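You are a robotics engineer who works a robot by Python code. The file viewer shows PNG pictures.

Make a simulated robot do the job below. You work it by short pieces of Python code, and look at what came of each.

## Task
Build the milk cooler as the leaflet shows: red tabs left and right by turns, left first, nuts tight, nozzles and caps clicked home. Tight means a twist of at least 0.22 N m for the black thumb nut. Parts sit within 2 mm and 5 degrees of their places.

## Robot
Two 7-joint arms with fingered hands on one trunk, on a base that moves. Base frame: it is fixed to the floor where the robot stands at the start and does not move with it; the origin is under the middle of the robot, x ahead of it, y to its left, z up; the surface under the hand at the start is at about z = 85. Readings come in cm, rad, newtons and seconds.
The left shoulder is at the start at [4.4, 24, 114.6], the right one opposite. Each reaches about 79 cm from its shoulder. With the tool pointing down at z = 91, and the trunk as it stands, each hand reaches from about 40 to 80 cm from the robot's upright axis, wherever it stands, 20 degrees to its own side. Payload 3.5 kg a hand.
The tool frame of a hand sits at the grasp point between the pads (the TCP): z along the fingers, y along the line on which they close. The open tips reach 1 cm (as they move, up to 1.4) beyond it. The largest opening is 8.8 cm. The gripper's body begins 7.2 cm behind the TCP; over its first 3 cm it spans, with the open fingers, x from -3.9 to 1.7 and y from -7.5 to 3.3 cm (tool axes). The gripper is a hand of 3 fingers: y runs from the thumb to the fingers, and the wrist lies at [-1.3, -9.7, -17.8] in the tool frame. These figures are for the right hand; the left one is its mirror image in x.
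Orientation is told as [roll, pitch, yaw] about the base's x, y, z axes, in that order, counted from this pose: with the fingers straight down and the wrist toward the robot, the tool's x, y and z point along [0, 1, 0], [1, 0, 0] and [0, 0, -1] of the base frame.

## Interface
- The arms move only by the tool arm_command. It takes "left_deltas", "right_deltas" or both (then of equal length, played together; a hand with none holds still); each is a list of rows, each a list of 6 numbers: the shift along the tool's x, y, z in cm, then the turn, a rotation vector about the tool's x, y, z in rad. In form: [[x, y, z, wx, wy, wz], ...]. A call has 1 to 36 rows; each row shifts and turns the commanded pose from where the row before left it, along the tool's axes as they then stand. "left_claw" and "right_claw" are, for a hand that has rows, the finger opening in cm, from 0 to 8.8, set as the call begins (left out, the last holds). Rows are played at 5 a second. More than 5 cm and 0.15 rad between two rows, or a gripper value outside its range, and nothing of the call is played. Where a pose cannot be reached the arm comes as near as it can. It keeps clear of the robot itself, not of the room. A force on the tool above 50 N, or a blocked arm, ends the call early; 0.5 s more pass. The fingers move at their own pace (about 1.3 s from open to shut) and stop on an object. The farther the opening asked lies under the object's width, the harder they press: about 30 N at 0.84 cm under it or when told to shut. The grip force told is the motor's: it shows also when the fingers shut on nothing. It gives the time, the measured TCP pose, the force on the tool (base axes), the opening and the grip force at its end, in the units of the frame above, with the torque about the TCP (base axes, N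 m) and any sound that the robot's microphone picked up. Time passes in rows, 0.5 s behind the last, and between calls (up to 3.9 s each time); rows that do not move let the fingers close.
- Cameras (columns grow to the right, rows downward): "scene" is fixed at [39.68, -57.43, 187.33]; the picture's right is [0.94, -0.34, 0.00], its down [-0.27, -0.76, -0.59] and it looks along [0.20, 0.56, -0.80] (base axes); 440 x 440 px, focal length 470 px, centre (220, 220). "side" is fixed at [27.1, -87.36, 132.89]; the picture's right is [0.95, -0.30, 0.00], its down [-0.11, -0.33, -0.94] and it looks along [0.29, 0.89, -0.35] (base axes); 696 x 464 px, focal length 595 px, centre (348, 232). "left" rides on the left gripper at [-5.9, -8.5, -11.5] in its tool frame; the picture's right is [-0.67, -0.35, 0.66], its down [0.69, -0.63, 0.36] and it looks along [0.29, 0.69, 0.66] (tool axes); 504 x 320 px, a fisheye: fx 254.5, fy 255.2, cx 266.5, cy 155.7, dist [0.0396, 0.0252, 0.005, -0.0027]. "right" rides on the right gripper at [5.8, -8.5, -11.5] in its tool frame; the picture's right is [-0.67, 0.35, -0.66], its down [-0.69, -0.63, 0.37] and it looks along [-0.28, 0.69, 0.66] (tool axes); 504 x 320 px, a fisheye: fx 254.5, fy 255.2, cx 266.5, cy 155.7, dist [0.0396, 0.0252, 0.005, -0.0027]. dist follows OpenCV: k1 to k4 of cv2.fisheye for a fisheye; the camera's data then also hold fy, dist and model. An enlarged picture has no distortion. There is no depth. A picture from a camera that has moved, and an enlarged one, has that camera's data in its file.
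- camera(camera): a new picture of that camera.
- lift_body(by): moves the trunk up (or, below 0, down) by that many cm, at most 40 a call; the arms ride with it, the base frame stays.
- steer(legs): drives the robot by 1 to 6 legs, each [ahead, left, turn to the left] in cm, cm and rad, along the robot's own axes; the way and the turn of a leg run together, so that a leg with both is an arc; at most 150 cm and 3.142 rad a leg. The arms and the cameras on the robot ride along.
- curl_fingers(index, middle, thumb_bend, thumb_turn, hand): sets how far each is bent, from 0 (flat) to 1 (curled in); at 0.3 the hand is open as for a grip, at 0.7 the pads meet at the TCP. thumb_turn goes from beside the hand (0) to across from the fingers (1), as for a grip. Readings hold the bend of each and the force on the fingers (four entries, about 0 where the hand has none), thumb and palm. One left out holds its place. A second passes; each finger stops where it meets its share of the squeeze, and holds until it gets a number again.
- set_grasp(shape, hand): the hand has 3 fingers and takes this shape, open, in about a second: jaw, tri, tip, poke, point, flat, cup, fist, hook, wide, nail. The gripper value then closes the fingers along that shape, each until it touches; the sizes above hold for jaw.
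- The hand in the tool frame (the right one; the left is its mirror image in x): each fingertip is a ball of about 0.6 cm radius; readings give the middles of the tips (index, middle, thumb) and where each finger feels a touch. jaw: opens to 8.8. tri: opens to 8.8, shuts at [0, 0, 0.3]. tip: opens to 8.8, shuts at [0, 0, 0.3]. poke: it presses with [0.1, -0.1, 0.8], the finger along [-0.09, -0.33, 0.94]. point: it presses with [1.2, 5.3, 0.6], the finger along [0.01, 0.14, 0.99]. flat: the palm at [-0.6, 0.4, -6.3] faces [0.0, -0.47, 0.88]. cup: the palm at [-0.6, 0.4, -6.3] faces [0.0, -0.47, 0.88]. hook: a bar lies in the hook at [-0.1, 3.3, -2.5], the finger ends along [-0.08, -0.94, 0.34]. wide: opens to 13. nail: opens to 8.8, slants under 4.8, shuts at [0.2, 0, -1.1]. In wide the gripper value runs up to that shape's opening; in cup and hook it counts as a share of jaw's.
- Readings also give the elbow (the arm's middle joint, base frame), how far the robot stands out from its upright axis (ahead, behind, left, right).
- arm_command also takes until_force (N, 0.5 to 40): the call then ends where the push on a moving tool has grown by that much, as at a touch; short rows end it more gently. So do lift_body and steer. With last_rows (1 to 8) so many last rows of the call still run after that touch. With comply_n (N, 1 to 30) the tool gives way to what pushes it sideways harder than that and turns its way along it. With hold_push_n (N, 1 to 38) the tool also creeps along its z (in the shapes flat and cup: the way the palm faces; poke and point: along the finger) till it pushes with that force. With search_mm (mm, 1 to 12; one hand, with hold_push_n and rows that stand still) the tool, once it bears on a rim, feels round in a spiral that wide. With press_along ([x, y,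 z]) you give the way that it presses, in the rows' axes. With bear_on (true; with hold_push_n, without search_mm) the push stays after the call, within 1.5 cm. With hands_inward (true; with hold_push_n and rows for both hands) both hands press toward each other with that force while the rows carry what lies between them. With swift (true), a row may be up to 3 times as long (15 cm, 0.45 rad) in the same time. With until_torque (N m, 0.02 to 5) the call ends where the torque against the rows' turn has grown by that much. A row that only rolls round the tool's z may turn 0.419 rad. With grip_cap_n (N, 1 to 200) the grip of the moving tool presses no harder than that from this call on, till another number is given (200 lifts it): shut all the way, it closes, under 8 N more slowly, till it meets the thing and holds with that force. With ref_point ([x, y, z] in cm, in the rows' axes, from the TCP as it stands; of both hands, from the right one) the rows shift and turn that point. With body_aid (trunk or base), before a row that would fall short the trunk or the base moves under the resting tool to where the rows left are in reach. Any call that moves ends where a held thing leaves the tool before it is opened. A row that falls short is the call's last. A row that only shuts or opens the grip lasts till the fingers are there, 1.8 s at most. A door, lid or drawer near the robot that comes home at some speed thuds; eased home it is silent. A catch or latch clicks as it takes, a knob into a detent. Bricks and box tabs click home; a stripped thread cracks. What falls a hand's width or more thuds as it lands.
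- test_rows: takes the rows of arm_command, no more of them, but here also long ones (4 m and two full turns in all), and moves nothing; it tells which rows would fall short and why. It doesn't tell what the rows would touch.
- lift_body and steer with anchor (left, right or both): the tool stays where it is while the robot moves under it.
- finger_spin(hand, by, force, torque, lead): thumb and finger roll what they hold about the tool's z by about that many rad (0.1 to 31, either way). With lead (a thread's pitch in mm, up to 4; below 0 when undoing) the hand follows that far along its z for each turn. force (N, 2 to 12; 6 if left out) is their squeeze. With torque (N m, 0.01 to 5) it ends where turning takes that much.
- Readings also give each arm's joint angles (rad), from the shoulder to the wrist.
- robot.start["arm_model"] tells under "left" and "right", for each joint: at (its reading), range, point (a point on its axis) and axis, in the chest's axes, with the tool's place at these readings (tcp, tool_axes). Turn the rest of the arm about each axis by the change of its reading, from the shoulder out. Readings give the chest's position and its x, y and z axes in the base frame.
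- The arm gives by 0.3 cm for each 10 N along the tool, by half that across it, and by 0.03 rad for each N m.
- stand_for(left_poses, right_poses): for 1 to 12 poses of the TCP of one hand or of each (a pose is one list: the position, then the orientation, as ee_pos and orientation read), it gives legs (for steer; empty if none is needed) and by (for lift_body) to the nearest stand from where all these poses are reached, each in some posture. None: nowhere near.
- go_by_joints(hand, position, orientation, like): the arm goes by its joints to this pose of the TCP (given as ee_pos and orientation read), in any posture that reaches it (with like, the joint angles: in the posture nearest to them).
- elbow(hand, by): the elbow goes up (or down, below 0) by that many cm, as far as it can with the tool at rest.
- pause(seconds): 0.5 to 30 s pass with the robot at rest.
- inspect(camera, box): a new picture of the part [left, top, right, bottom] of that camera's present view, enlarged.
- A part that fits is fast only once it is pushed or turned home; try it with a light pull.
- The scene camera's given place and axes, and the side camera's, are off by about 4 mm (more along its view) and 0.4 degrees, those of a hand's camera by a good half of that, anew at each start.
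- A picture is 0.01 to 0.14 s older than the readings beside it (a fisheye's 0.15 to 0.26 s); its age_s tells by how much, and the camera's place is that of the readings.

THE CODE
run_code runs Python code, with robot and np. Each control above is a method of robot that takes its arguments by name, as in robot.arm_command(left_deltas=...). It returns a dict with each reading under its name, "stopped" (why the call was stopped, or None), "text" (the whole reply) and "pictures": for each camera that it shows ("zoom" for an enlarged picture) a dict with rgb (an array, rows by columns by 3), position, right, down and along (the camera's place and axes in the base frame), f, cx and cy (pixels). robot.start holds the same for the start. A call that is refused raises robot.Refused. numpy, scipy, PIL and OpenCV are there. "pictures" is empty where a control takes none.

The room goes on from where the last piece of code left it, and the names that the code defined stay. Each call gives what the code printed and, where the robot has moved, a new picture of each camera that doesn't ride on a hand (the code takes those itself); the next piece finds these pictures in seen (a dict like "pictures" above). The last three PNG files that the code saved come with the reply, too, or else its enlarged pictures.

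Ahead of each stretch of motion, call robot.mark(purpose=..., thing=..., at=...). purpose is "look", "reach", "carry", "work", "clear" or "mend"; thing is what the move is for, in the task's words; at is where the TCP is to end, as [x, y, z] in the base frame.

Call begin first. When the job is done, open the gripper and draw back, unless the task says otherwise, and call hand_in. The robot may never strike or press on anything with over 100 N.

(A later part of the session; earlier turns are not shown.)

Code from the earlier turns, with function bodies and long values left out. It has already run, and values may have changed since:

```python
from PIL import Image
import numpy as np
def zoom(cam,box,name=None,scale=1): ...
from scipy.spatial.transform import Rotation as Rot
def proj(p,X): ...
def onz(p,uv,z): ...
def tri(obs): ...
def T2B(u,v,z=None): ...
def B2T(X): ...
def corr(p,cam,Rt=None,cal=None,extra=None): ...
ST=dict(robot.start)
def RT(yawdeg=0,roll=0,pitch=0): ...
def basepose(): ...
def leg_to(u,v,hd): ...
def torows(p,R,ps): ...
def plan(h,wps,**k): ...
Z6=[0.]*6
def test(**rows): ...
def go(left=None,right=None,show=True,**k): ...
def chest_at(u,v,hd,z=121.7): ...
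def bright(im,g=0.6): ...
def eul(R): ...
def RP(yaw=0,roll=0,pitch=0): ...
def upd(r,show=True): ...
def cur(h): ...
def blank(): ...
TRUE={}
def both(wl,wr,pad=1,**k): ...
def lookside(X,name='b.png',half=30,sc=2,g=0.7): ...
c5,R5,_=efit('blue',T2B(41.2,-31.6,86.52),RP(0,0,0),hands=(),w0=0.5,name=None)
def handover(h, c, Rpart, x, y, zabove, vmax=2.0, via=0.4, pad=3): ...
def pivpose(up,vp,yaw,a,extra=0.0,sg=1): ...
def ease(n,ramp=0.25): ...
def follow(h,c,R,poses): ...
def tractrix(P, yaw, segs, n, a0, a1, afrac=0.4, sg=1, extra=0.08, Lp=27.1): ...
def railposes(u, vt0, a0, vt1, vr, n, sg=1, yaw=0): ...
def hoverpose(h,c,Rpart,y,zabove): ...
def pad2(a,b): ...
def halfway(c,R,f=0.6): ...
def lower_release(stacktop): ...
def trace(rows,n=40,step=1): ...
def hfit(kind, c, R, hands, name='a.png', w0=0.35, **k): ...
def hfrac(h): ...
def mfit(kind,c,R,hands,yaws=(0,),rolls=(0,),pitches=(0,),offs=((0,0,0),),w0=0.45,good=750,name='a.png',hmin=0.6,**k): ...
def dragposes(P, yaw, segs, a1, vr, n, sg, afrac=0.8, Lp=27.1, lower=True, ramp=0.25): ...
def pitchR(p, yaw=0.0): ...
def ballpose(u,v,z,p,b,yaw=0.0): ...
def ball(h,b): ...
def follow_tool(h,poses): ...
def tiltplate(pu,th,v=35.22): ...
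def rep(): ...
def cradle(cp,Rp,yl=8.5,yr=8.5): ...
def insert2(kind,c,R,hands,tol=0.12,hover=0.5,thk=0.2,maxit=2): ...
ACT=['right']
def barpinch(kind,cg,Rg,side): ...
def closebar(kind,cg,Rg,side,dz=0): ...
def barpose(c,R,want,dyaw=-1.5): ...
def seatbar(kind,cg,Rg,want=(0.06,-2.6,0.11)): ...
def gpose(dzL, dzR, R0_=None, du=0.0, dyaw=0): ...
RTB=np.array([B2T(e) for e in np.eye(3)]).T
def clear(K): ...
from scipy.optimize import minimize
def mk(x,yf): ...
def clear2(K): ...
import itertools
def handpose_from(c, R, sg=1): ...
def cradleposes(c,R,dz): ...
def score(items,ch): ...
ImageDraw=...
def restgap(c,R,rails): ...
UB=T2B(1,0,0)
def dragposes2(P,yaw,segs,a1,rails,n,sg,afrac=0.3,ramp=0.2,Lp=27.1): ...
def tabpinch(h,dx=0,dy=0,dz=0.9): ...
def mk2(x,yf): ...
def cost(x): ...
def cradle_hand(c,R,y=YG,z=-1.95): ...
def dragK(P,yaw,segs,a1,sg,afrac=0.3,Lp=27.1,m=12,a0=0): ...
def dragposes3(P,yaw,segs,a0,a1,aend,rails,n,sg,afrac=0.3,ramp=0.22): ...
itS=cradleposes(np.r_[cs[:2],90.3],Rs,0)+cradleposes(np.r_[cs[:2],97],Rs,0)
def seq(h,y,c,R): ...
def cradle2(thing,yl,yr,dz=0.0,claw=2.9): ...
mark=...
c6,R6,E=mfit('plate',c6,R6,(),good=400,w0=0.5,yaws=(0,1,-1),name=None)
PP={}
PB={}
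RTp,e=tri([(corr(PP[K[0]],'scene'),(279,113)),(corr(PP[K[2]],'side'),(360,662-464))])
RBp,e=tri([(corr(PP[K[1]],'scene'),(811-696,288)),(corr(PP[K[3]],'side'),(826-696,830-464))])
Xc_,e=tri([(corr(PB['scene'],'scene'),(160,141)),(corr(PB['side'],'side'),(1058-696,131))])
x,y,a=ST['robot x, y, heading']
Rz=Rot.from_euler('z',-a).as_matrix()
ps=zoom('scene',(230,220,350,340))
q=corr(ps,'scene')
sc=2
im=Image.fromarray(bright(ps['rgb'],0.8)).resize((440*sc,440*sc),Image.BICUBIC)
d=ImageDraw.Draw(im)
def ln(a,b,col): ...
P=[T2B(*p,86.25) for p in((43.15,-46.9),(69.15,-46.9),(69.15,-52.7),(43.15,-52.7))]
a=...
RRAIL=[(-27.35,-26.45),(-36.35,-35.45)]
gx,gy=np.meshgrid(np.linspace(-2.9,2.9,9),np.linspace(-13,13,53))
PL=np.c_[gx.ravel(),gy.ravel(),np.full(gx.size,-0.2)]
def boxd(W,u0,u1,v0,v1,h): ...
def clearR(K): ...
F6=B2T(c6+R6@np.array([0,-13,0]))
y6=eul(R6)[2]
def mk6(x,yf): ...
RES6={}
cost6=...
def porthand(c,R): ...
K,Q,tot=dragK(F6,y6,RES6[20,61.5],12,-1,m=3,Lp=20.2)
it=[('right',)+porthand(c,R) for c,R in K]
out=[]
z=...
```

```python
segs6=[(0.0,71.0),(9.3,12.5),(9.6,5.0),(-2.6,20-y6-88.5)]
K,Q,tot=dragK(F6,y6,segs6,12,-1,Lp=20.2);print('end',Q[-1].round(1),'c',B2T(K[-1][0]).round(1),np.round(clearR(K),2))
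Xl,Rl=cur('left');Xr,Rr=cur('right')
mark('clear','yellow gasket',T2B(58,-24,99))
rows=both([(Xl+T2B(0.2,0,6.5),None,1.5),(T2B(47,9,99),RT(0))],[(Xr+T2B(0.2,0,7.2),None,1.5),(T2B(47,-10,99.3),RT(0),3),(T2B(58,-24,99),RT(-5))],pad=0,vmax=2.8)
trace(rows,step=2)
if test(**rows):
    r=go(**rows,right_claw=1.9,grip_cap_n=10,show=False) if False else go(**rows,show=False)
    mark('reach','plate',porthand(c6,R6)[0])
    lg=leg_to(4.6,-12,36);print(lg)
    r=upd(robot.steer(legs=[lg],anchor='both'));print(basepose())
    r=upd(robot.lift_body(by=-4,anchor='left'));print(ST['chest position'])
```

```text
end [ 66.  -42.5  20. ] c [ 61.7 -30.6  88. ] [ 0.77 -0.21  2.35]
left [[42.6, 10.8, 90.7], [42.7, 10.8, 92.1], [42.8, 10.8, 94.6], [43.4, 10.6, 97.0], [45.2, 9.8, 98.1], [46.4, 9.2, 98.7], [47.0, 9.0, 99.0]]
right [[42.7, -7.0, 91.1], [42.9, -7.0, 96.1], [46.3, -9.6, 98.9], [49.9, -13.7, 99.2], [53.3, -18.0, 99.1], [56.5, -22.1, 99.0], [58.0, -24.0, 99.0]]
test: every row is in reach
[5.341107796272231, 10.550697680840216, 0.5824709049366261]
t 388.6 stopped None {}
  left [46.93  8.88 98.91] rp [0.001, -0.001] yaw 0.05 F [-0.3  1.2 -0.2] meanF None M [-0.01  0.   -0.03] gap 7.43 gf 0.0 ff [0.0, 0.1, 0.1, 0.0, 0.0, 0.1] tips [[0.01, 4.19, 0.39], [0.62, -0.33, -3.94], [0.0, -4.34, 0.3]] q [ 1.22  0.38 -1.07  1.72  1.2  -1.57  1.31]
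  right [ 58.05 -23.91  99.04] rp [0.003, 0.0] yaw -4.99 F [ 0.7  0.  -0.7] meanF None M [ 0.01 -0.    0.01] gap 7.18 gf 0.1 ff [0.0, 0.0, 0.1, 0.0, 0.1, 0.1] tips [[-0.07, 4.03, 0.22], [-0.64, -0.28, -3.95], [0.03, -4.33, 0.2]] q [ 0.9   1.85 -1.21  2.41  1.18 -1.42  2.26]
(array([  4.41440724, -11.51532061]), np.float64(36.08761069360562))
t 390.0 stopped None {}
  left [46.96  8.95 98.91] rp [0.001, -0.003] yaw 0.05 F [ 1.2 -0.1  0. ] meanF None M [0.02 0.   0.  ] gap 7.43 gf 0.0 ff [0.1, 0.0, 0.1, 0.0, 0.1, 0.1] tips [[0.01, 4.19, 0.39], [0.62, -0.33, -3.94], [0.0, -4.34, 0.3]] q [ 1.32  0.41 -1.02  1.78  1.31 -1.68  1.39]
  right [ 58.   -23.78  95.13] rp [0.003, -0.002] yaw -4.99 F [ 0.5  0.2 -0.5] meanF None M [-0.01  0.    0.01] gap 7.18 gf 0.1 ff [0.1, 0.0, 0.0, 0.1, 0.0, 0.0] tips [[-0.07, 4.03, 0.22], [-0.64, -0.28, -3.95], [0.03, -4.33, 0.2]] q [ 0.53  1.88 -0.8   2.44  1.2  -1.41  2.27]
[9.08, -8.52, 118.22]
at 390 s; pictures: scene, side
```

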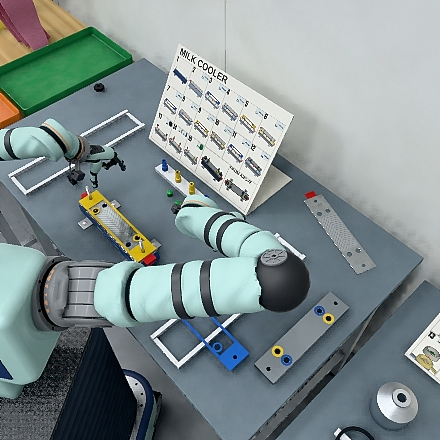

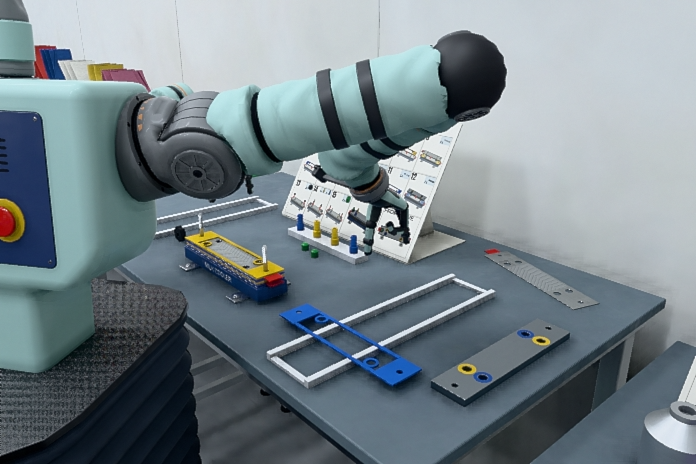

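```python
yf,uc,ym=20,62,76
r=minimize(cost6,[0,71,9.3,12.5,9.8,9,-3.0],method='Nelder-Mead',options=dict(maxfev=900,xatol=0.05,fatol=0.02))
segs6=mk6(r.x,20);K,Q,tot=dragK(F6,y6,segs6,12,-1,Lp=20.2)
print(np.round(segs6,1).tolist(),'end',Q[-1].round(1),'c',B2T(K[-1][0]).round(1),round(tot),Q[:,2].max().round(),np.round(clearR(K),2))
X0,R0h=porthand(c6,R6);Xc,Rc=cur('right')
allr=torows(Xc,Rc,[(T2B(78,-30,91),R0h),(X0+[0,0,1.2],R0h),(X0,R0h)]+[porthand(c,R) for c,R in K[2::3]+[K[-1]]]+[porthand(T2B(62,-31.6,86.45),RP(20,0,0))])
if test(right=allr):
    ACT[:]=['right']
    app=plan('right',[(T2B(78,-29.5,92),R0h,6),(X0+T2B(-0.4,0,2.8),R0h,1.2),(X0+[0,0,1.2],R0h)],vmax=3.0)
    trace(dict(right=app))
    r=go(right=app+[Z6]*2,right_claw=1.9,grip_cap_n=10)
    c6,R6,E=mfit('plate',c6,R6,('right',),good=600,w0=0.4)
    lookside(X0+[0,0,1.5],half=14)
```

```text
[[0.0, 71.7], [8.9, 12.8], [9.8, 9.4], [-3.1, -55.6]] end [ 66.4 -43.5  20. ] c [ 62.  -31.6  88. ] 65 76.0 [0.57 0.05 2.26]
test: every row is in reach
right [[58.8, -24.0, 95.0], [60.7, -24.6, 94.7], [63.4, -25.3, 94.3], [66.0, -26.1, 93.9], [68.7, -26.8, 93.5], [71.4, -27.6, 93.0], [74.0, -28.3, 92.6], [76.7, -29.0, 91.9], [79.3, -29.4, 91.1], [81.9, -29.7, 90.0], [84.4, -29.9, 88.7], [86.4, -30.0, 87.6], [87.2, -30.0, 86.4], [87.4, -30.0, 85.8]]
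t 393.9 stopped None {}
  right [ 87.22 -29.89  85.49] rp [0.002, 0.004] yaw -18.11 F [0.3 0.2 0.7] meanF [ 0.28 -0.   -0.09] M [ 0.02  0.   -0.01] gap 1.79 gf 0.1 ff [0.0, 0.0, 0.0, 0.1, 0.0, 0.1] tips [[0.25, 1.45, -0.99], [-0.71, -0.37, -3.94], [0.08, -1.6, -1.06]] q [ 0.84  1.15 -0.82  0.83  1.19 -1.05  1.27]
part [ 85.139 -36.829  85.257] rpy [ -0.    -0.09 -18.25] {'ri+1': '172/270', 'ri-1': '177/186', 'sc+1': '79/270', 'sc-1': '250/288', 'si+1': '149/267', 'si-1': '212/287'} sd [0.008 0.009 0.008] [0.03 0.08 0.04]
   right in tool [-7.128  0.161  0.214] tilt [-0.12 -0.34 -0.17] true-read [-0.02 -0.12 -0.  ] E [0.12 0.02 0.05]
at 394 s; pictures: scene, side, a.png, b.png
```

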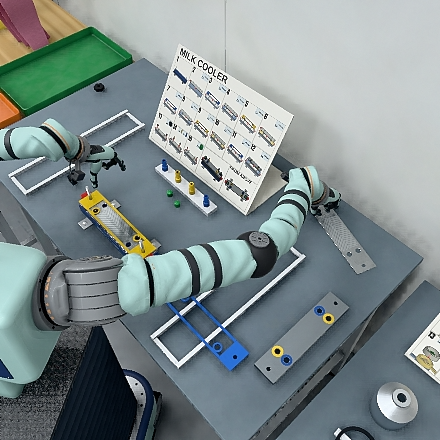

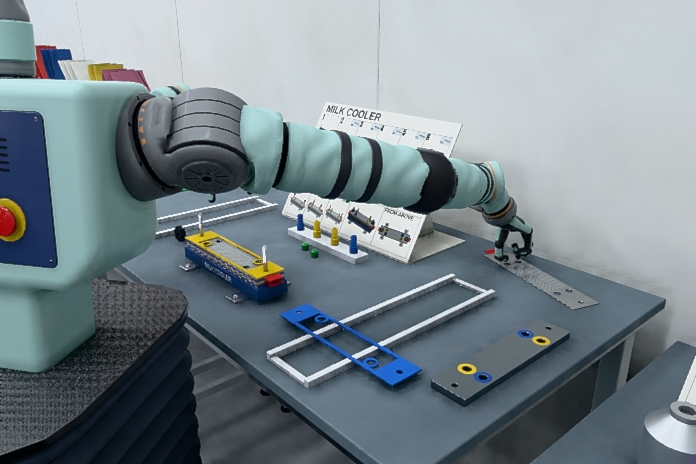

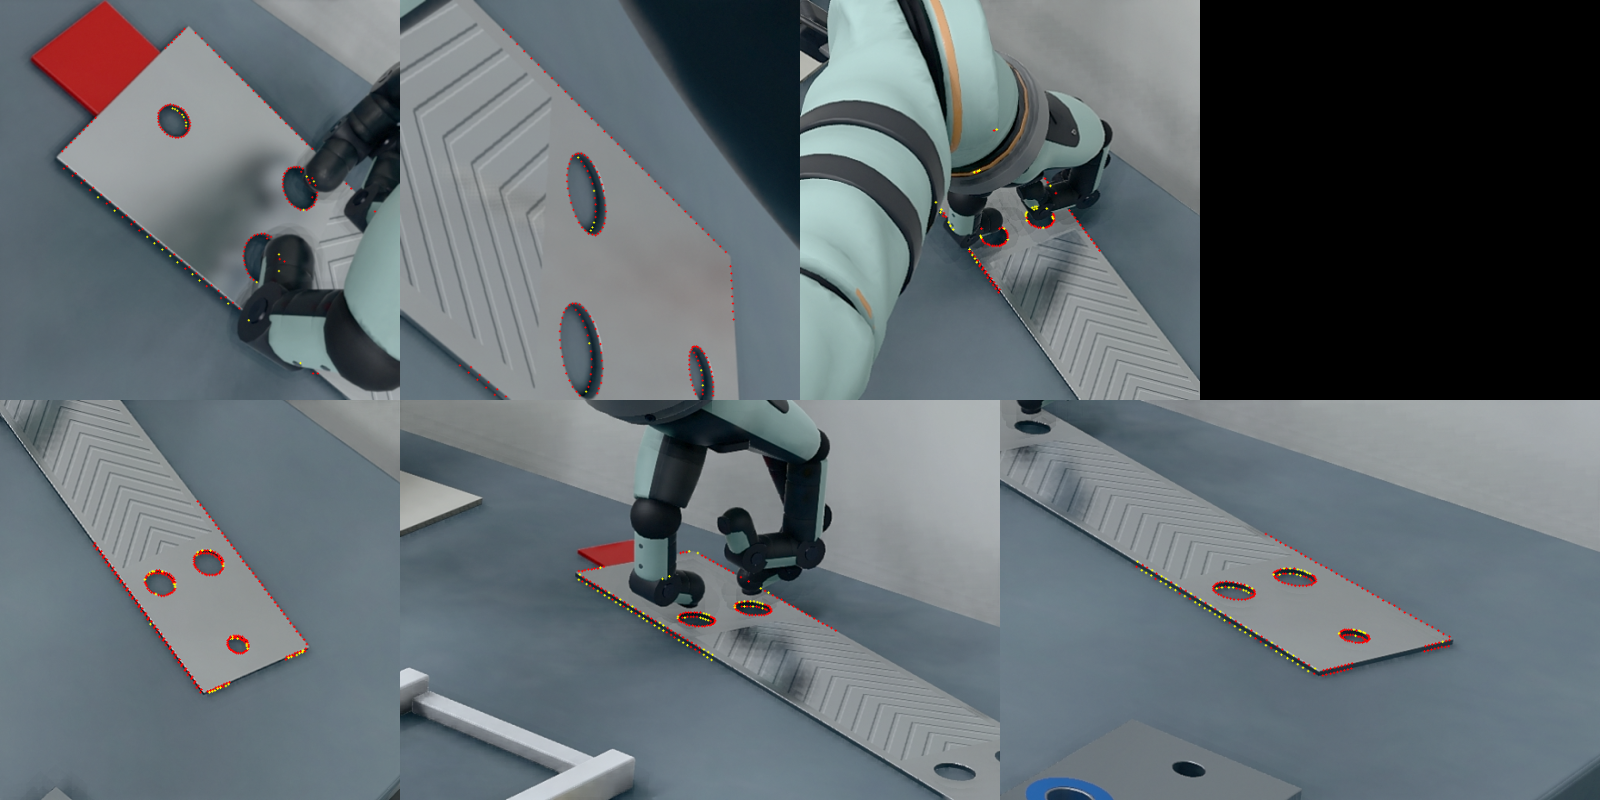

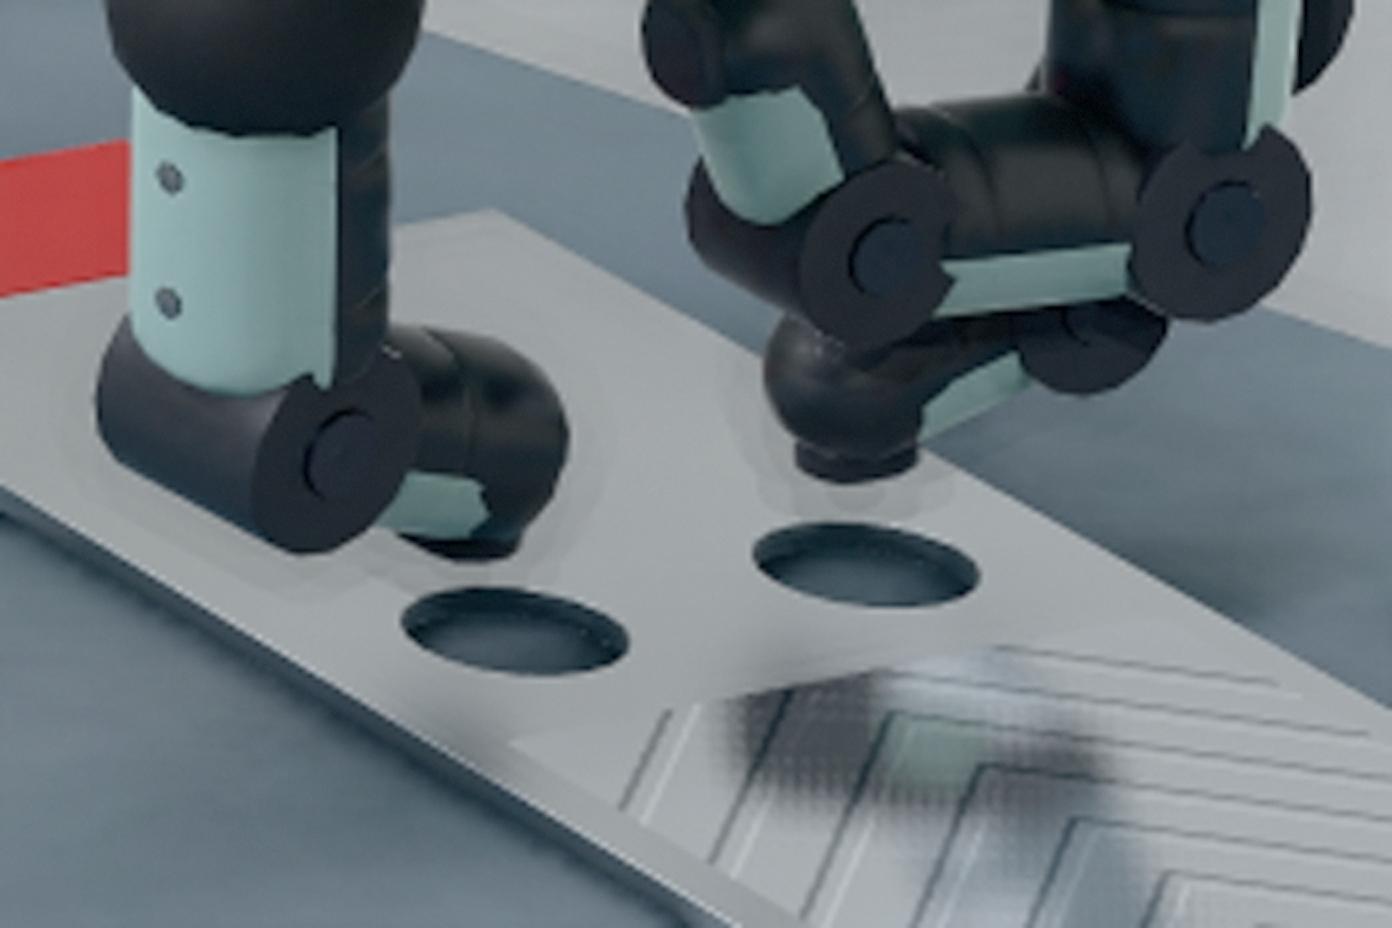

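```python
r=go(right=[[-0.06,0.13,0.2,0,0,0],[-0.04,0.08,0.17,0,0,0],Z6],right_claw=1.55,grip_cap_n=10,show=False)
r=go(right=[[0,0,0.25,0,0,0],[0,0,0.17,0,0,0],Z6,Z6],hold_push_n=3)
c6,R6,E=mfit('plate',c6,R6,('right',),good=600,w0=0.3,name=None)
lookside(X0+[0,0,1.5],half=14)
```

```text
t 395.6 stopped None {'right_touch': [[0.48, 1.18, -0.38], None, [0.23, -1.92, -0.6]]}
  right [ 87.43 -30.07  84.59] rp [0.002, 0.004] yaw -18.11 F [1.  0.5 1.9] meanF [0.69 0.59 2.37] M [0.   0.01 0.  ] gap 1.65 gf 0.0 ff [1.3, 0.0, 0.1, 0.1, 1.0, 0.0] tips [[0.19, 1.39, -1.01], [-0.71, -0.37, -3.94], [0.24, -1.39, -1.16]] q [ 0.85  1.12 -0.82  0.78  1.18 -1.02  1.24]
part [ 85.138 -36.829  85.257] rpy [  0.    -0.08 -18.23] {'ri+1': '133/271', 'ri-1': '172/179', 'sc+1': '53/270', 'sc-1': '250/288', 'si+1': '106/267', 'si-1': '216/287'} sd [0.008 0.01  0.008] [0.03 0.09 0.04]
   right in tool [-7.119  0.079 -0.654] tilt [-0.18 -0.35 -0.23] true-read [-0.17  0.04  0.04] E [-0.03  0.08  0.16]
at 396 s; pictures: scene, side, b.png
```

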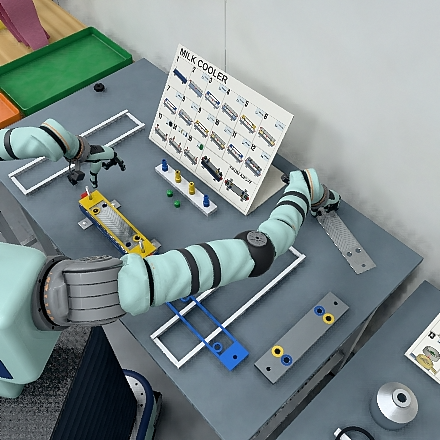

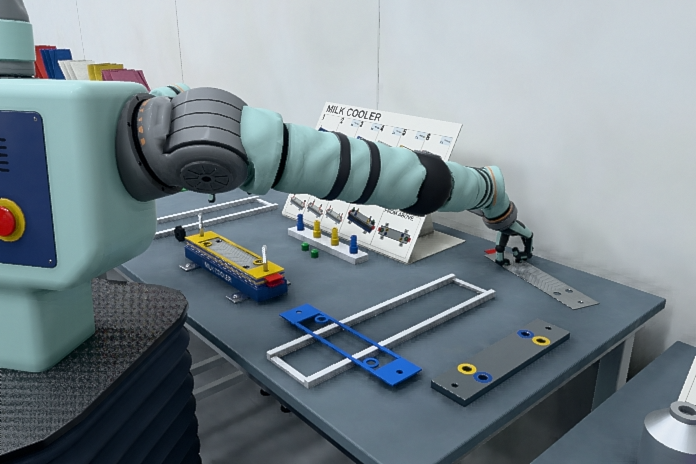

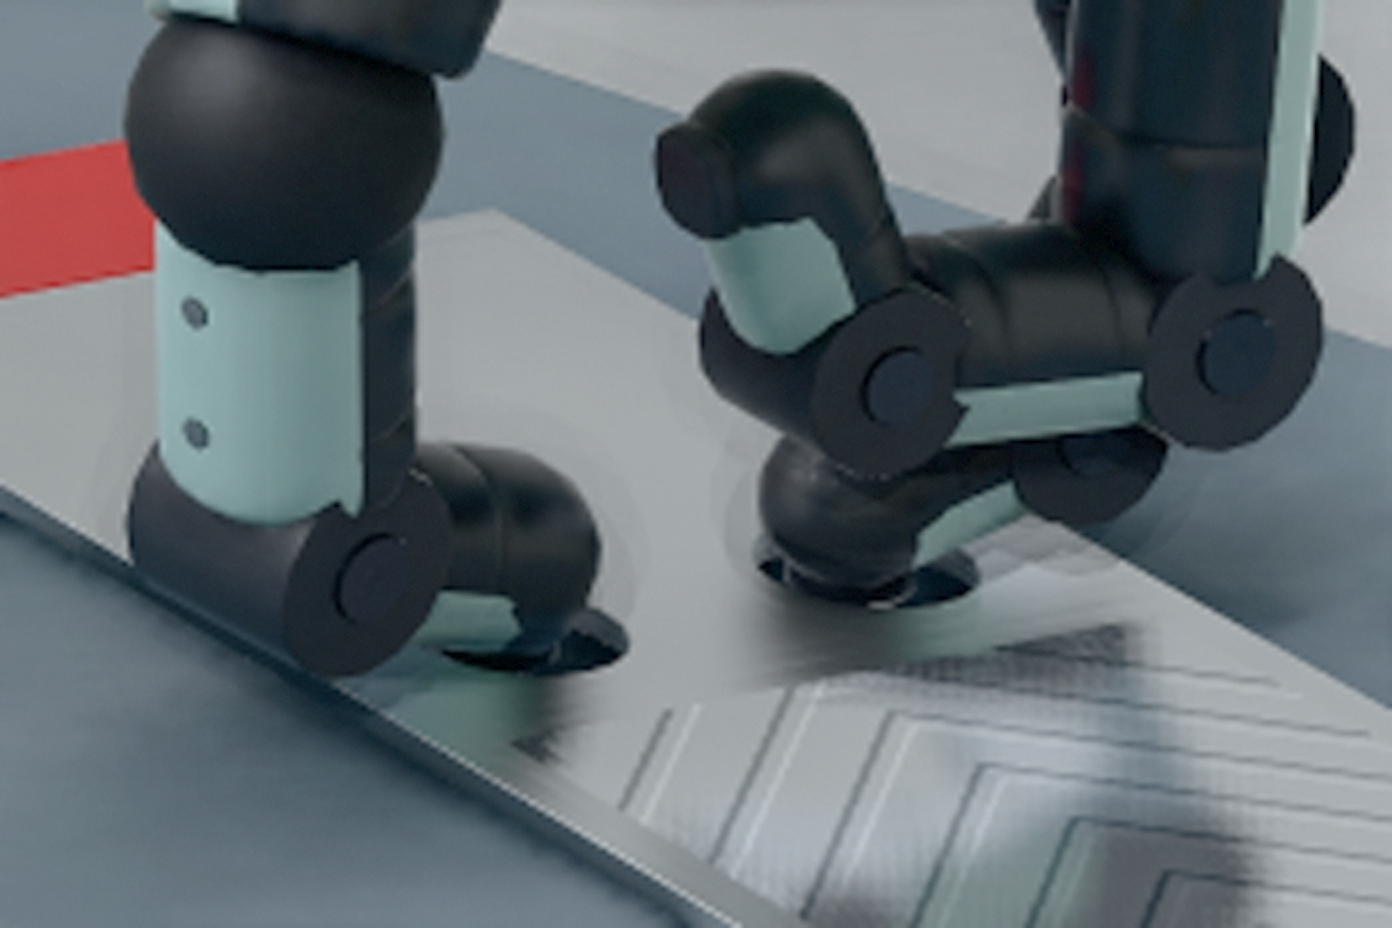

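```python
r=go(right=[Z6]*3,right_claw=0,grip_cap_n=5.5,hold_push_n=3)
c6,R6,E=mfit('plate',c6,R6,('right',),good=600,w0=0.35,name=None)
lookside(X0+[0,0,1.5],half=14)
```

```text
t 397.1 stopped None {'right_touch': [[0.12, 0.65, -0.65], None, [-0.1, -0.82, -0.57]]}
  right [ 87.4  -29.98  84.47] rp [0.002, 0.004] yaw -18.11 F [ 0.5 -0.4  2.3] meanF [ 0.43 -0.99  1.47] M [-0.01 -0.03 -0.01] gap 0.96 gf 5.2 ff [6.2, 0.1, 0.1, 0.0, 3.5, 0.0] tips [[0.34, 0.98, -1.15], [-0.7, -0.28, -4.49], [0.15, -1.21, -1.17]] q [ 0.85  1.12 -0.82  0.78  1.18 -1.02  1.24]
part [ 85.018 -36.77   85.258] rpy [-1.000e-02 -6.000e-02 -1.757e+01] {'ri+1': '139/271', 'ri-1': '168/177', 'sc+1': '52/271', 'sc-1': '249/288', 'si+1': '89/267', 'si-1': '217/288'} sd [0.009 0.01  0.009] [0.04 0.09 0.04]
   right in tool [-7.111 -0.048 -0.773] tilt [-0.08 -0.32  0.46] true-read [-0.13 -0.05  0.02] E [-0.05 -0.05  0.07]
at 397 s; pictures: scene, side, b.png
```

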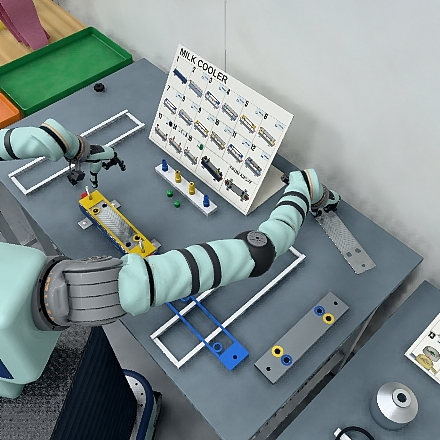

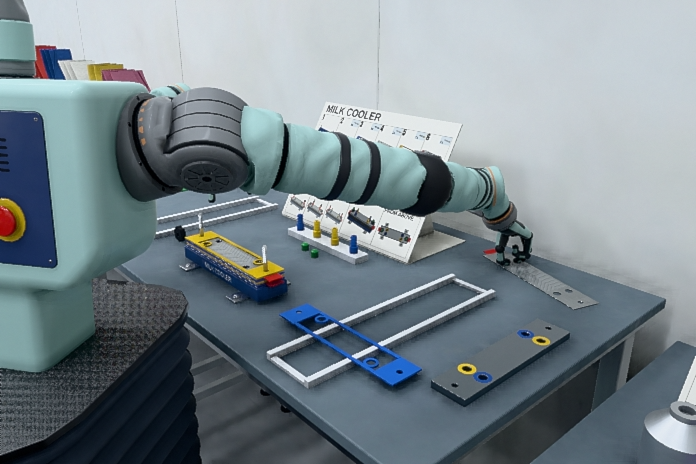

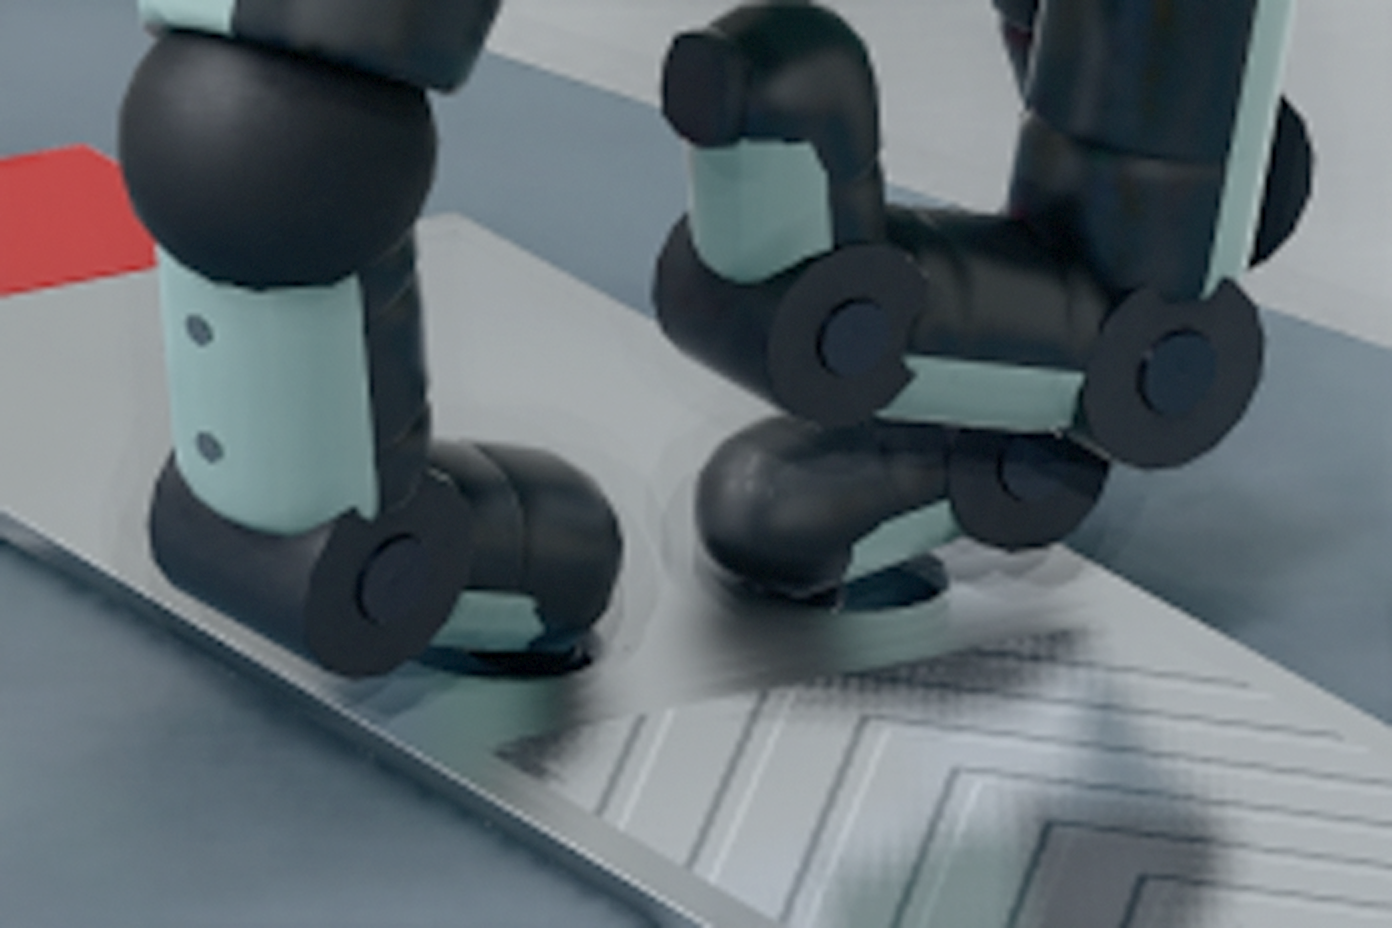

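```python
F6=B2T(c6+R6@np.array([0,-13,0]));y6=eul(R6)[2]
sg6=[list(s) for s in segs6];sg6[0][1]+=-18.25-y6
K,Q,tot=dragK(F6,y6,sg6,12,-1,m=40,Lp=20.2)
need=[]
for q in Q:
    for a in np.arange(2,12.6,0.5):
        cv,rk,b1=clearR([pivpose(*q,a,0,-1)])
        if rk>=0.25 and cv>=0.4 and b1>0.5: break
    need.append(a)
need=np.maximum.accumulate(np.array(need))
Sq=np.r_[0,np.cumsum(np.hypot(np.linalg.norm(np.diff(Q[:,:2],axis=0),axis=1),np.radians(np.diff(Q[:,2]))*20.2))]
aa=np.array([max(need[j]-0.3*max(0,Sq[j]-Sq[i]) for j in range(len(Q))) if False else np.max(np.where(Sq>=Sq[i],need-0.3*(Sq-Sq[i]),need)) for i in range(len(Q))])
aa=np.minimum(aa,0.0+Sq*1.5+1.2)
print(aa[::8].round(1))
K=[pivpose(*Q[0],0,0,-1)]+[pivpose(*q,a,0.08,-1) for q,a in zip(Q,aa)];a1=aa[-1];cE=K[-1][0];yf=Q[-1][2];sg=-1
for a in np.linspace(a1,0,60)[1:]:
    w=np.clip((11-a)/3,0,1)
    Ra=RP(yf,0,0)@Rot.from_euler('x',-a*sg,degrees=True).as_matrix()
    Rb=Rot.from_rotvec(UB*np.radians(-a*sg/np.cos(np.radians(yf)))).as_matrix()@RP(yf,0,0)
    R=Rot.from_rotvec(Rot.from_matrix(Rb@Ra.T).as_rotvec()*w).as_matrix()@Ra
    c=cE+RP(yf,0,0)@np.array([0,-sg*13*(np.cos(np.radians(a))-np.cos(np.radians(a1)))*0.6,0])
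    c=c-[0,0,restgap(c,R,RRAIL)-0.08*a/a1];K.append((c,R))
def resample(K,n,ramp=0.2,y=13,zw=2.0):
    from scipy.ndimage import gaussian_filter1d
    Pp=np.array([c+R@np.array([0,y,0]) for c,R in K]);dP=np.diff(Pp,axis=0)
    dS=np.linalg.norm(dP*[1,1,zw],axis=1)+1e-6;dirs=dP/(np.linalg.norm(dP,axis=1)[:,None]+1e-9)
    bend=np.r_[0,np.arccos(np.clip((dirs[1:]*dirs[:-1]).sum(1),-1,1))]
    S=np.r_[0,np.cumsum(dS+gaussian_filter1d(bend,3)*1.2)];idx=np.interp(ease(n,ramp)*S[-1],S,np.arange(len(K)));out=[]
    for x in idx:
        i=min(int(x),len(K)-2);f=x-i;Ra=K[i][1];w=Rot.from_matrix(K[i+1][1]@Ra.T).as_rotvec()
        out.append((K[i][0]*(1-f)+K[i+1][0]*f,Rot.from_rotvec(w*f).as_matrix()@Ra))
    return out
DP=resample(K,32,0.18)
rows=follow('right',c6,R6,DP);A=np.array(rows);print(np.linalg.norm(A[:,:3],axis=1).round(1),np.linalg.norm(A[:,3:],axis=1).round(3))
trace(dict(right=rows));print(B2T(DP[-1][0]))
if A[:,3:].__pow__(2).sum(1).max()**.5<0.149 and test(right=rows):
    mark('carry','plate',porthand(*DP[-1])[0])
    r=go(right=rows,grip_cap_n=6.5)
    lookside(cur('right')[0]+[0,0,1.5],half=45)
```

```text
[ 1.2  3.2  4.7  6.   6.   6.   6.3  6.9  7.5  8.1  8.7  9.3  9.9 10.5
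 11.1 11.8 12.5 12.5 12.5 12.5 12.5]
[0.1 0.4 1.1 1.8 2.4 2.6 2.6 2.6 2.6 2.7 2.7 2.5 1.9 3.1 3.3 3.2 3.3 3.4
 2.7 1.4 2.3 2.7 2.7 2.7 2.7 2.6 2.2 0.8 1.  0.8 0.5 0.2] [0.006 0.018 0.055 0.087 0.117 0.131 0.132 0.131 0.131 0.133 0.133 0.126
 0.084 0.07  0.075 0.069 0.056 0.057 0.045 0.071 0.115 0.134 0.135 0.135
 0.135 0.132 0.109 0.049 0.067 0.063 0.04  0.014]
right [[87.4, -30.0, 84.6], [87.3, -29.9, 85.0], [86.3, -29.6, 85.3], [84.5, -29.3, 85.4], [82.2, -29.0, 85.7], [79.6, -29.1, 86.0], [77.0, -29.4, 86.2], [74.5, -30.2, 86.5], [72.1, -31.2, 86.6], [69.8, -32.6, 86.6], [67.7, -34.3, 86.6], [65.9, -36.1, 86.6], [64.1, -36.9, 86.6], [61.1, -36.5, 86.9], [57.9, -36.4, 87.3], [54.7, -36.4, 87.6], [51.4, -36.2, 88.0], [48.1, -36.2, 88.3], [45.4, -36.4, 88.6], [45.8, -35.0, 88.8], [47.0, -33.1, 88.9], [48.7, -31.0, 88.9], [50.7, -29.1, 88.9], [52.9, -27.5, 88.9], [55.2, -26.2, 88.9], [57.7, -25.3, 88.9], [59.8, -24.8, 88.9], [59.8, -24.7, 88.1], [59.8, -24.6, 87.0], [59.8, -24.6, 86.3], [59.8, -24.6, 85.8], [59.8, -24.6, 85.6]]
[ 61.97121726 -31.38891707  86.45      ]
test: every row is in reach
t 401.4 stopped stopped in row 20 (right hand): the held thing left the tool; the commanded pose is now the measured one {}
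  right [ 49.05 -36.34  88.45] rp [0.178, 0.014] yaw 71.21 F [-0.2 -0.5  0.6] meanF None M [-0.01  0.03 -0.01] gap 0.03 gf 3.0 ff [0.0, 0.0, 0.1, 0.1, 0.0, 0.0] tips [[0.36, 0.4, -1.04], [-0.75, -0.26, -3.97], [0.21, -0.62, -1.07]] q [-0.91  1.15  0.59  2.02  2.23 -1.12 -0.6 ]
at 401 s; pictures: scene, side, b.png
```

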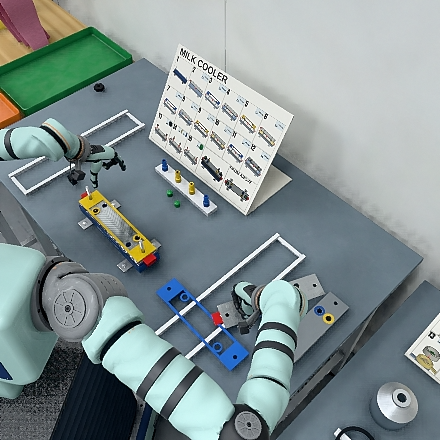

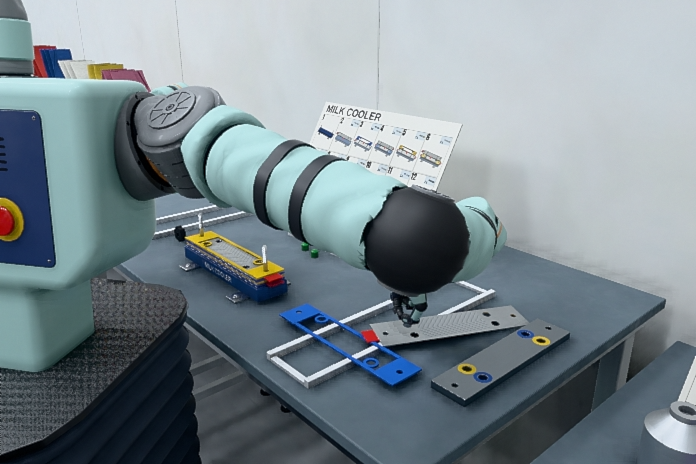

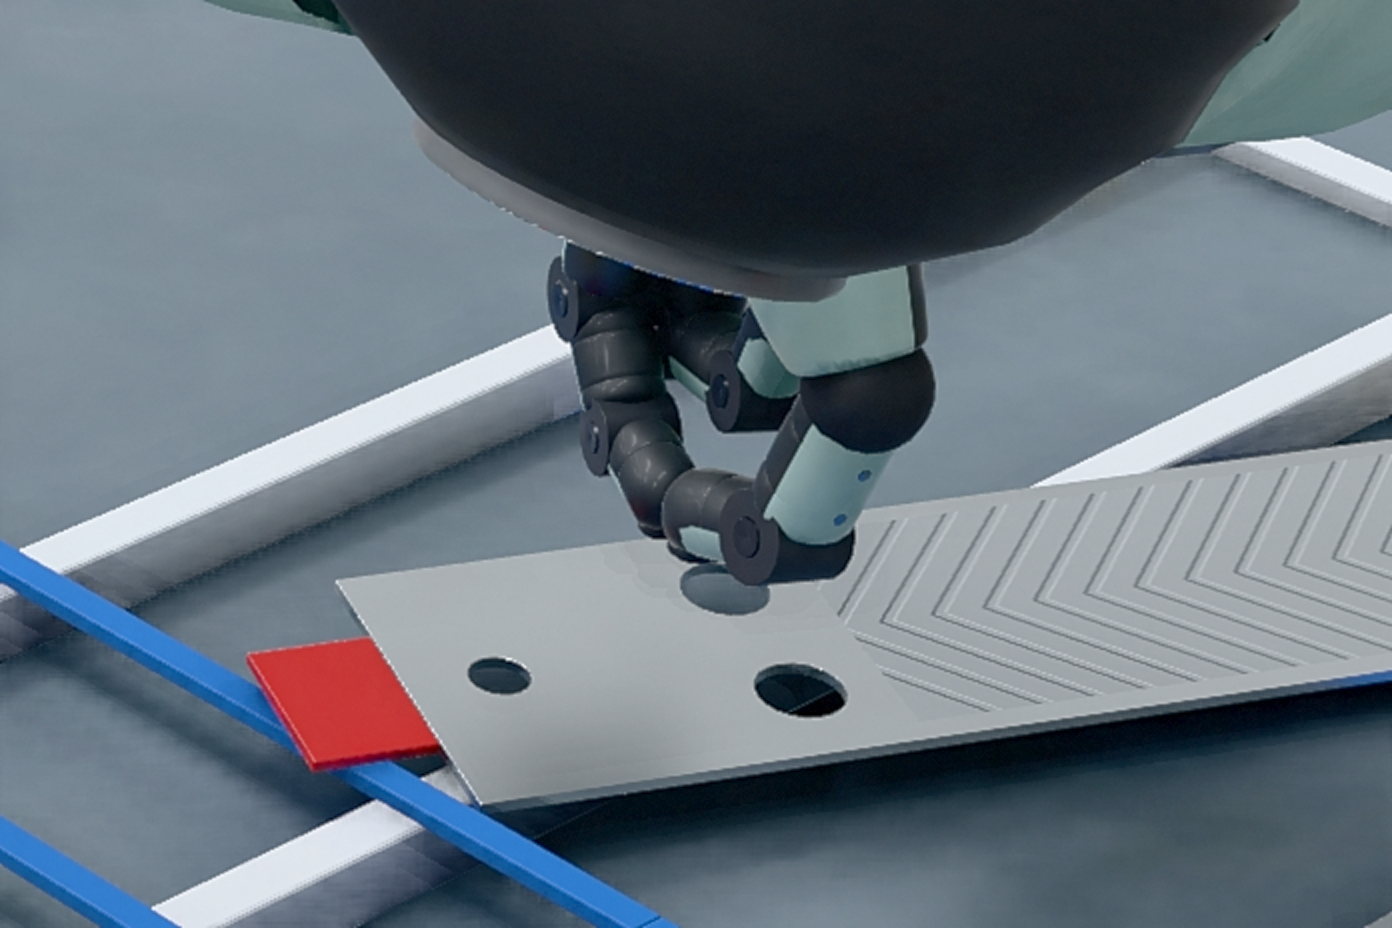

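```python
c0=T2B(57.3,-38.6,86.05);Rr=RP(69,0,0)@Rot.from_euler('x',3.0,degrees=True).as_matrix()
c6,R6,E=mfit('plate',c0,Rr,('right',),good=520,w0=0.6,yaws=(0,3,-3),offs=((0,0,0),(0.9,0,0),(-0.9,0,0),(0,0.9,0),(0,-0.9,0),(0.9,0.9,0),(-0.9,-0.9,0),(0.9,-0.9,0),(-0.9,0.9,0)),pitches=(-6,-2))
print(eul(R6))
for y in(15,13,11.5,10,8.5,7,5,0,-8.5,-13): print(y,[B2T(c6+R6@np.array([x,y,-0.2])).round(2).tolist() for x in(-2.9,2.9)])
c5,R5,E=mfit('blue',c5,R5,(),good=500,w0=0.4,name=None)
```

```text
part [ 57.353 -38.884  86.16 ] rpy [ 2.74 -5.89 67.9 ] {'ri+1': '145/269', 'ri-1': '118/123', 'sc+1': '47/278', 'sc-1': '99/268', 'si+1': '205/285', 'si-1': '209/273'} sd [0.008 0.011 0.009] [0.11 0.03 0.04]
   right in tool [-9.519  0.396  0.816] tilt [-7.37 -7.31 -2.33] true-read [-0.56  0.05  0.19] E [-0.36  0.14  0.27]
[ 2.73822305 -5.88829445 67.89738351]
15 [[42.36, -35.96, 86.38], [44.53, -30.62, 86.97]]
13 [[44.21, -36.71, 86.28], [46.38, -31.36, 86.88]]
11.5 [[45.6, -37.26, 86.21], [47.77, -31.92, 86.81]]
10 [[46.99, -37.82, 86.14], [49.16, -32.48, 86.73]]
8.5 [[48.38, -38.38, 86.07], [50.56, -33.03, 86.66]]
7 [[49.78, -38.93, 86.0], [51.95, -33.59, 86.59]]
5 [[51.63, -39.68, 85.9], [53.8, -34.33, 86.5]]
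0 [[56.27, -41.53, 85.66], [58.44, -36.19, 86.26]]
-8.5 [[64.15, -44.69, 85.26], [66.32, -39.34, 85.85]]
-13 [[68.32, -46.36, 85.05], [70.49, -41.02, 85.64]]
part [ 41.123 -31.552  86.52 ] rpy [-0.03  0.23 -0.12] {'sc+1': '177/240', 'sc-1': '143/277', 'si+1': '204/237', 'si-1': '257/280'} sd [0.005 0.008 0.008] [0.05 0.11 0.03]
at 401 s; pictures: a.png
```

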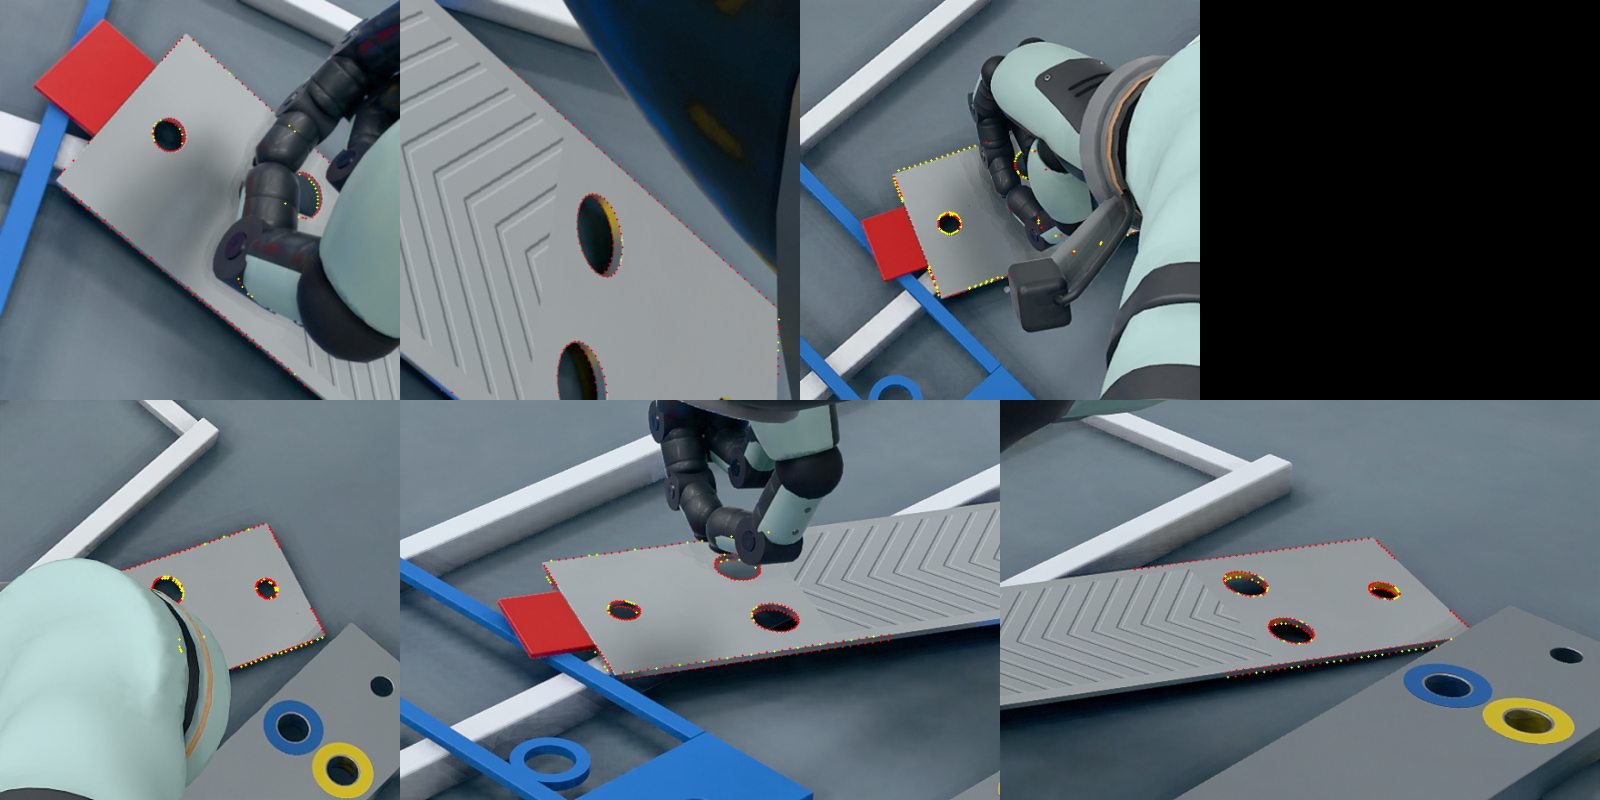

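```python
YG=8.7;y6=eul(R6)[2]
Rh=RP(y6,0,eul(R6)[1])@RP(0,0,0).T@RT(0)
Xh=c6+R6@np.array([0,YG,0])-Rh@np.array([0,0,1.2])
mark('mend','plate',Xh-[0,0,2.1])
Xc,Rc=cur('right')
rows=[Z6]*1+plan('right',[(Xh+[0,0,0.3],Rh,0.5),(Xh,Rh)],vmax=0.5,acc=0.4)+[Z6]*2
print(len(rows));trace(dict(right=rows))
r=go(right=rows,right_claw=5.95,grip_cap_n=10)
c6,R6,E=mfit('plate',c6,R6,('right',),good=600,w0=0.4)
Xt,Rt_=TRUE['right'];print(Rt_.T@(c6+R6@np.array([0,YG,0])-Xt))
for c_,R_ in((T2B(65,-31.6,86.45),RP(20,0,0)),(T2B(66.3,-31.5,86.45),RP(13,0,0)),(T2B(62.5,-31.6,86.45),RP(20,0,0))):
    it=cradleposes(c_,R_,-1.1)+itS;out=[]
    for u,v,hd,z in itertools.product((1,3),(-22,-24,-26),(3,7,11),(118,)):
        m=score(it,chest_at(u,v,hd,z));out.append((round(float(min(m)),2),u,v,hd,z,np.round(m,2).tolist()))
    print(B2T(c_));[print(o) for o in sorted(out,reverse=True)[:3]]
```

```text
6
right [[49.0, -36.3, 88.4], [49.1, -36.1, 88.3], [49.2, -35.9, 88.1], [49.2, -35.8, 87.8], [49.2, -35.8, 87.8], [49.2, -35.8, 87.8]]
t 403.2 stopped None {}
  right [ 49.01 -35.57  87.79] rp [0.004, -0.109] yaw 68.35 F [-0.4  0.5  0. ] meanF [-0.12 -0.17 -0.34] M [-0.03  0.01  0.01] gap 5.95 gf 0.0 ff [0.0, 0.0, 0.0, 0.1, 0.1, 0.0] tips [[-0.09, 3.46, -0.4], [-0.72, -0.31, -3.96], [0.01, -3.62, -0.39]] q [-0.91  0.95  0.61  2.12  2.05 -0.98 -0.7 ]
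part [ 57.324 -38.91   86.186] rpy [ 2.8  -5.96 68.09] {'ri+1': '209/287', 'ri-1': '114/114', 'sc+1': '72/278', 'sc-1': '189/268', 'si+1': '73/285', 'si-1': '239/273'} sd [0.008 0.009 0.009] [0.11 0.04 0.04]
   right in tool [-9.054 -0.053  1.718] tilt [ 2.56  0.4  -0.23] true-read [-0.15 -0.13  0.14] E [-0.02  0.12  0.15]
[-0.36318794 -0.01528138  1.32941506]
[ 65.   -31.6   86.45]
(0.26, 3, -26, 11, 118, [0.26, 0.86, 0.36, 0.33, 0.31, 0.3])
(0.26, 1, -26, 7, 118, [0.38, 0.74, 0.38, 0.26, 0.33, 0.28])
(0.24, 3, -26, 7, 118, [0.48, 0.84, 0.32, 0.24, 0.27, 0.25])
[ 66.3  -31.5   86.45]
(0.25, 1, -26, 7, 118, [0.25, 0.75, 0.38, 0.26, 0.33, 0.28])
(0.24, 3, -26, 7, 118, [0.45, 0.86, 0.32, 0.24, 0.27, 0.25])
(0.24, 1, -24, 3, 118, [0.34, 0.65, 0.3, 0.24, 0.25, 0.26])
[ 62.5  -31.6   86.45]
(0.3, 3, -26, 11, 118, [0.4, 0.88, 0.36, 0.33, 0.31, 0.3])
(0.3, 1, -24, 7, 118, [0.39, 0.85, 0.35, 0.38, 0.3, 0.4])
(0.3, 1, -26, 11, 118, [0.3, 0.87, 0.42, 0.4, 0.37, 0.38])
at 403 s; pictures: scene, side, a.png
```

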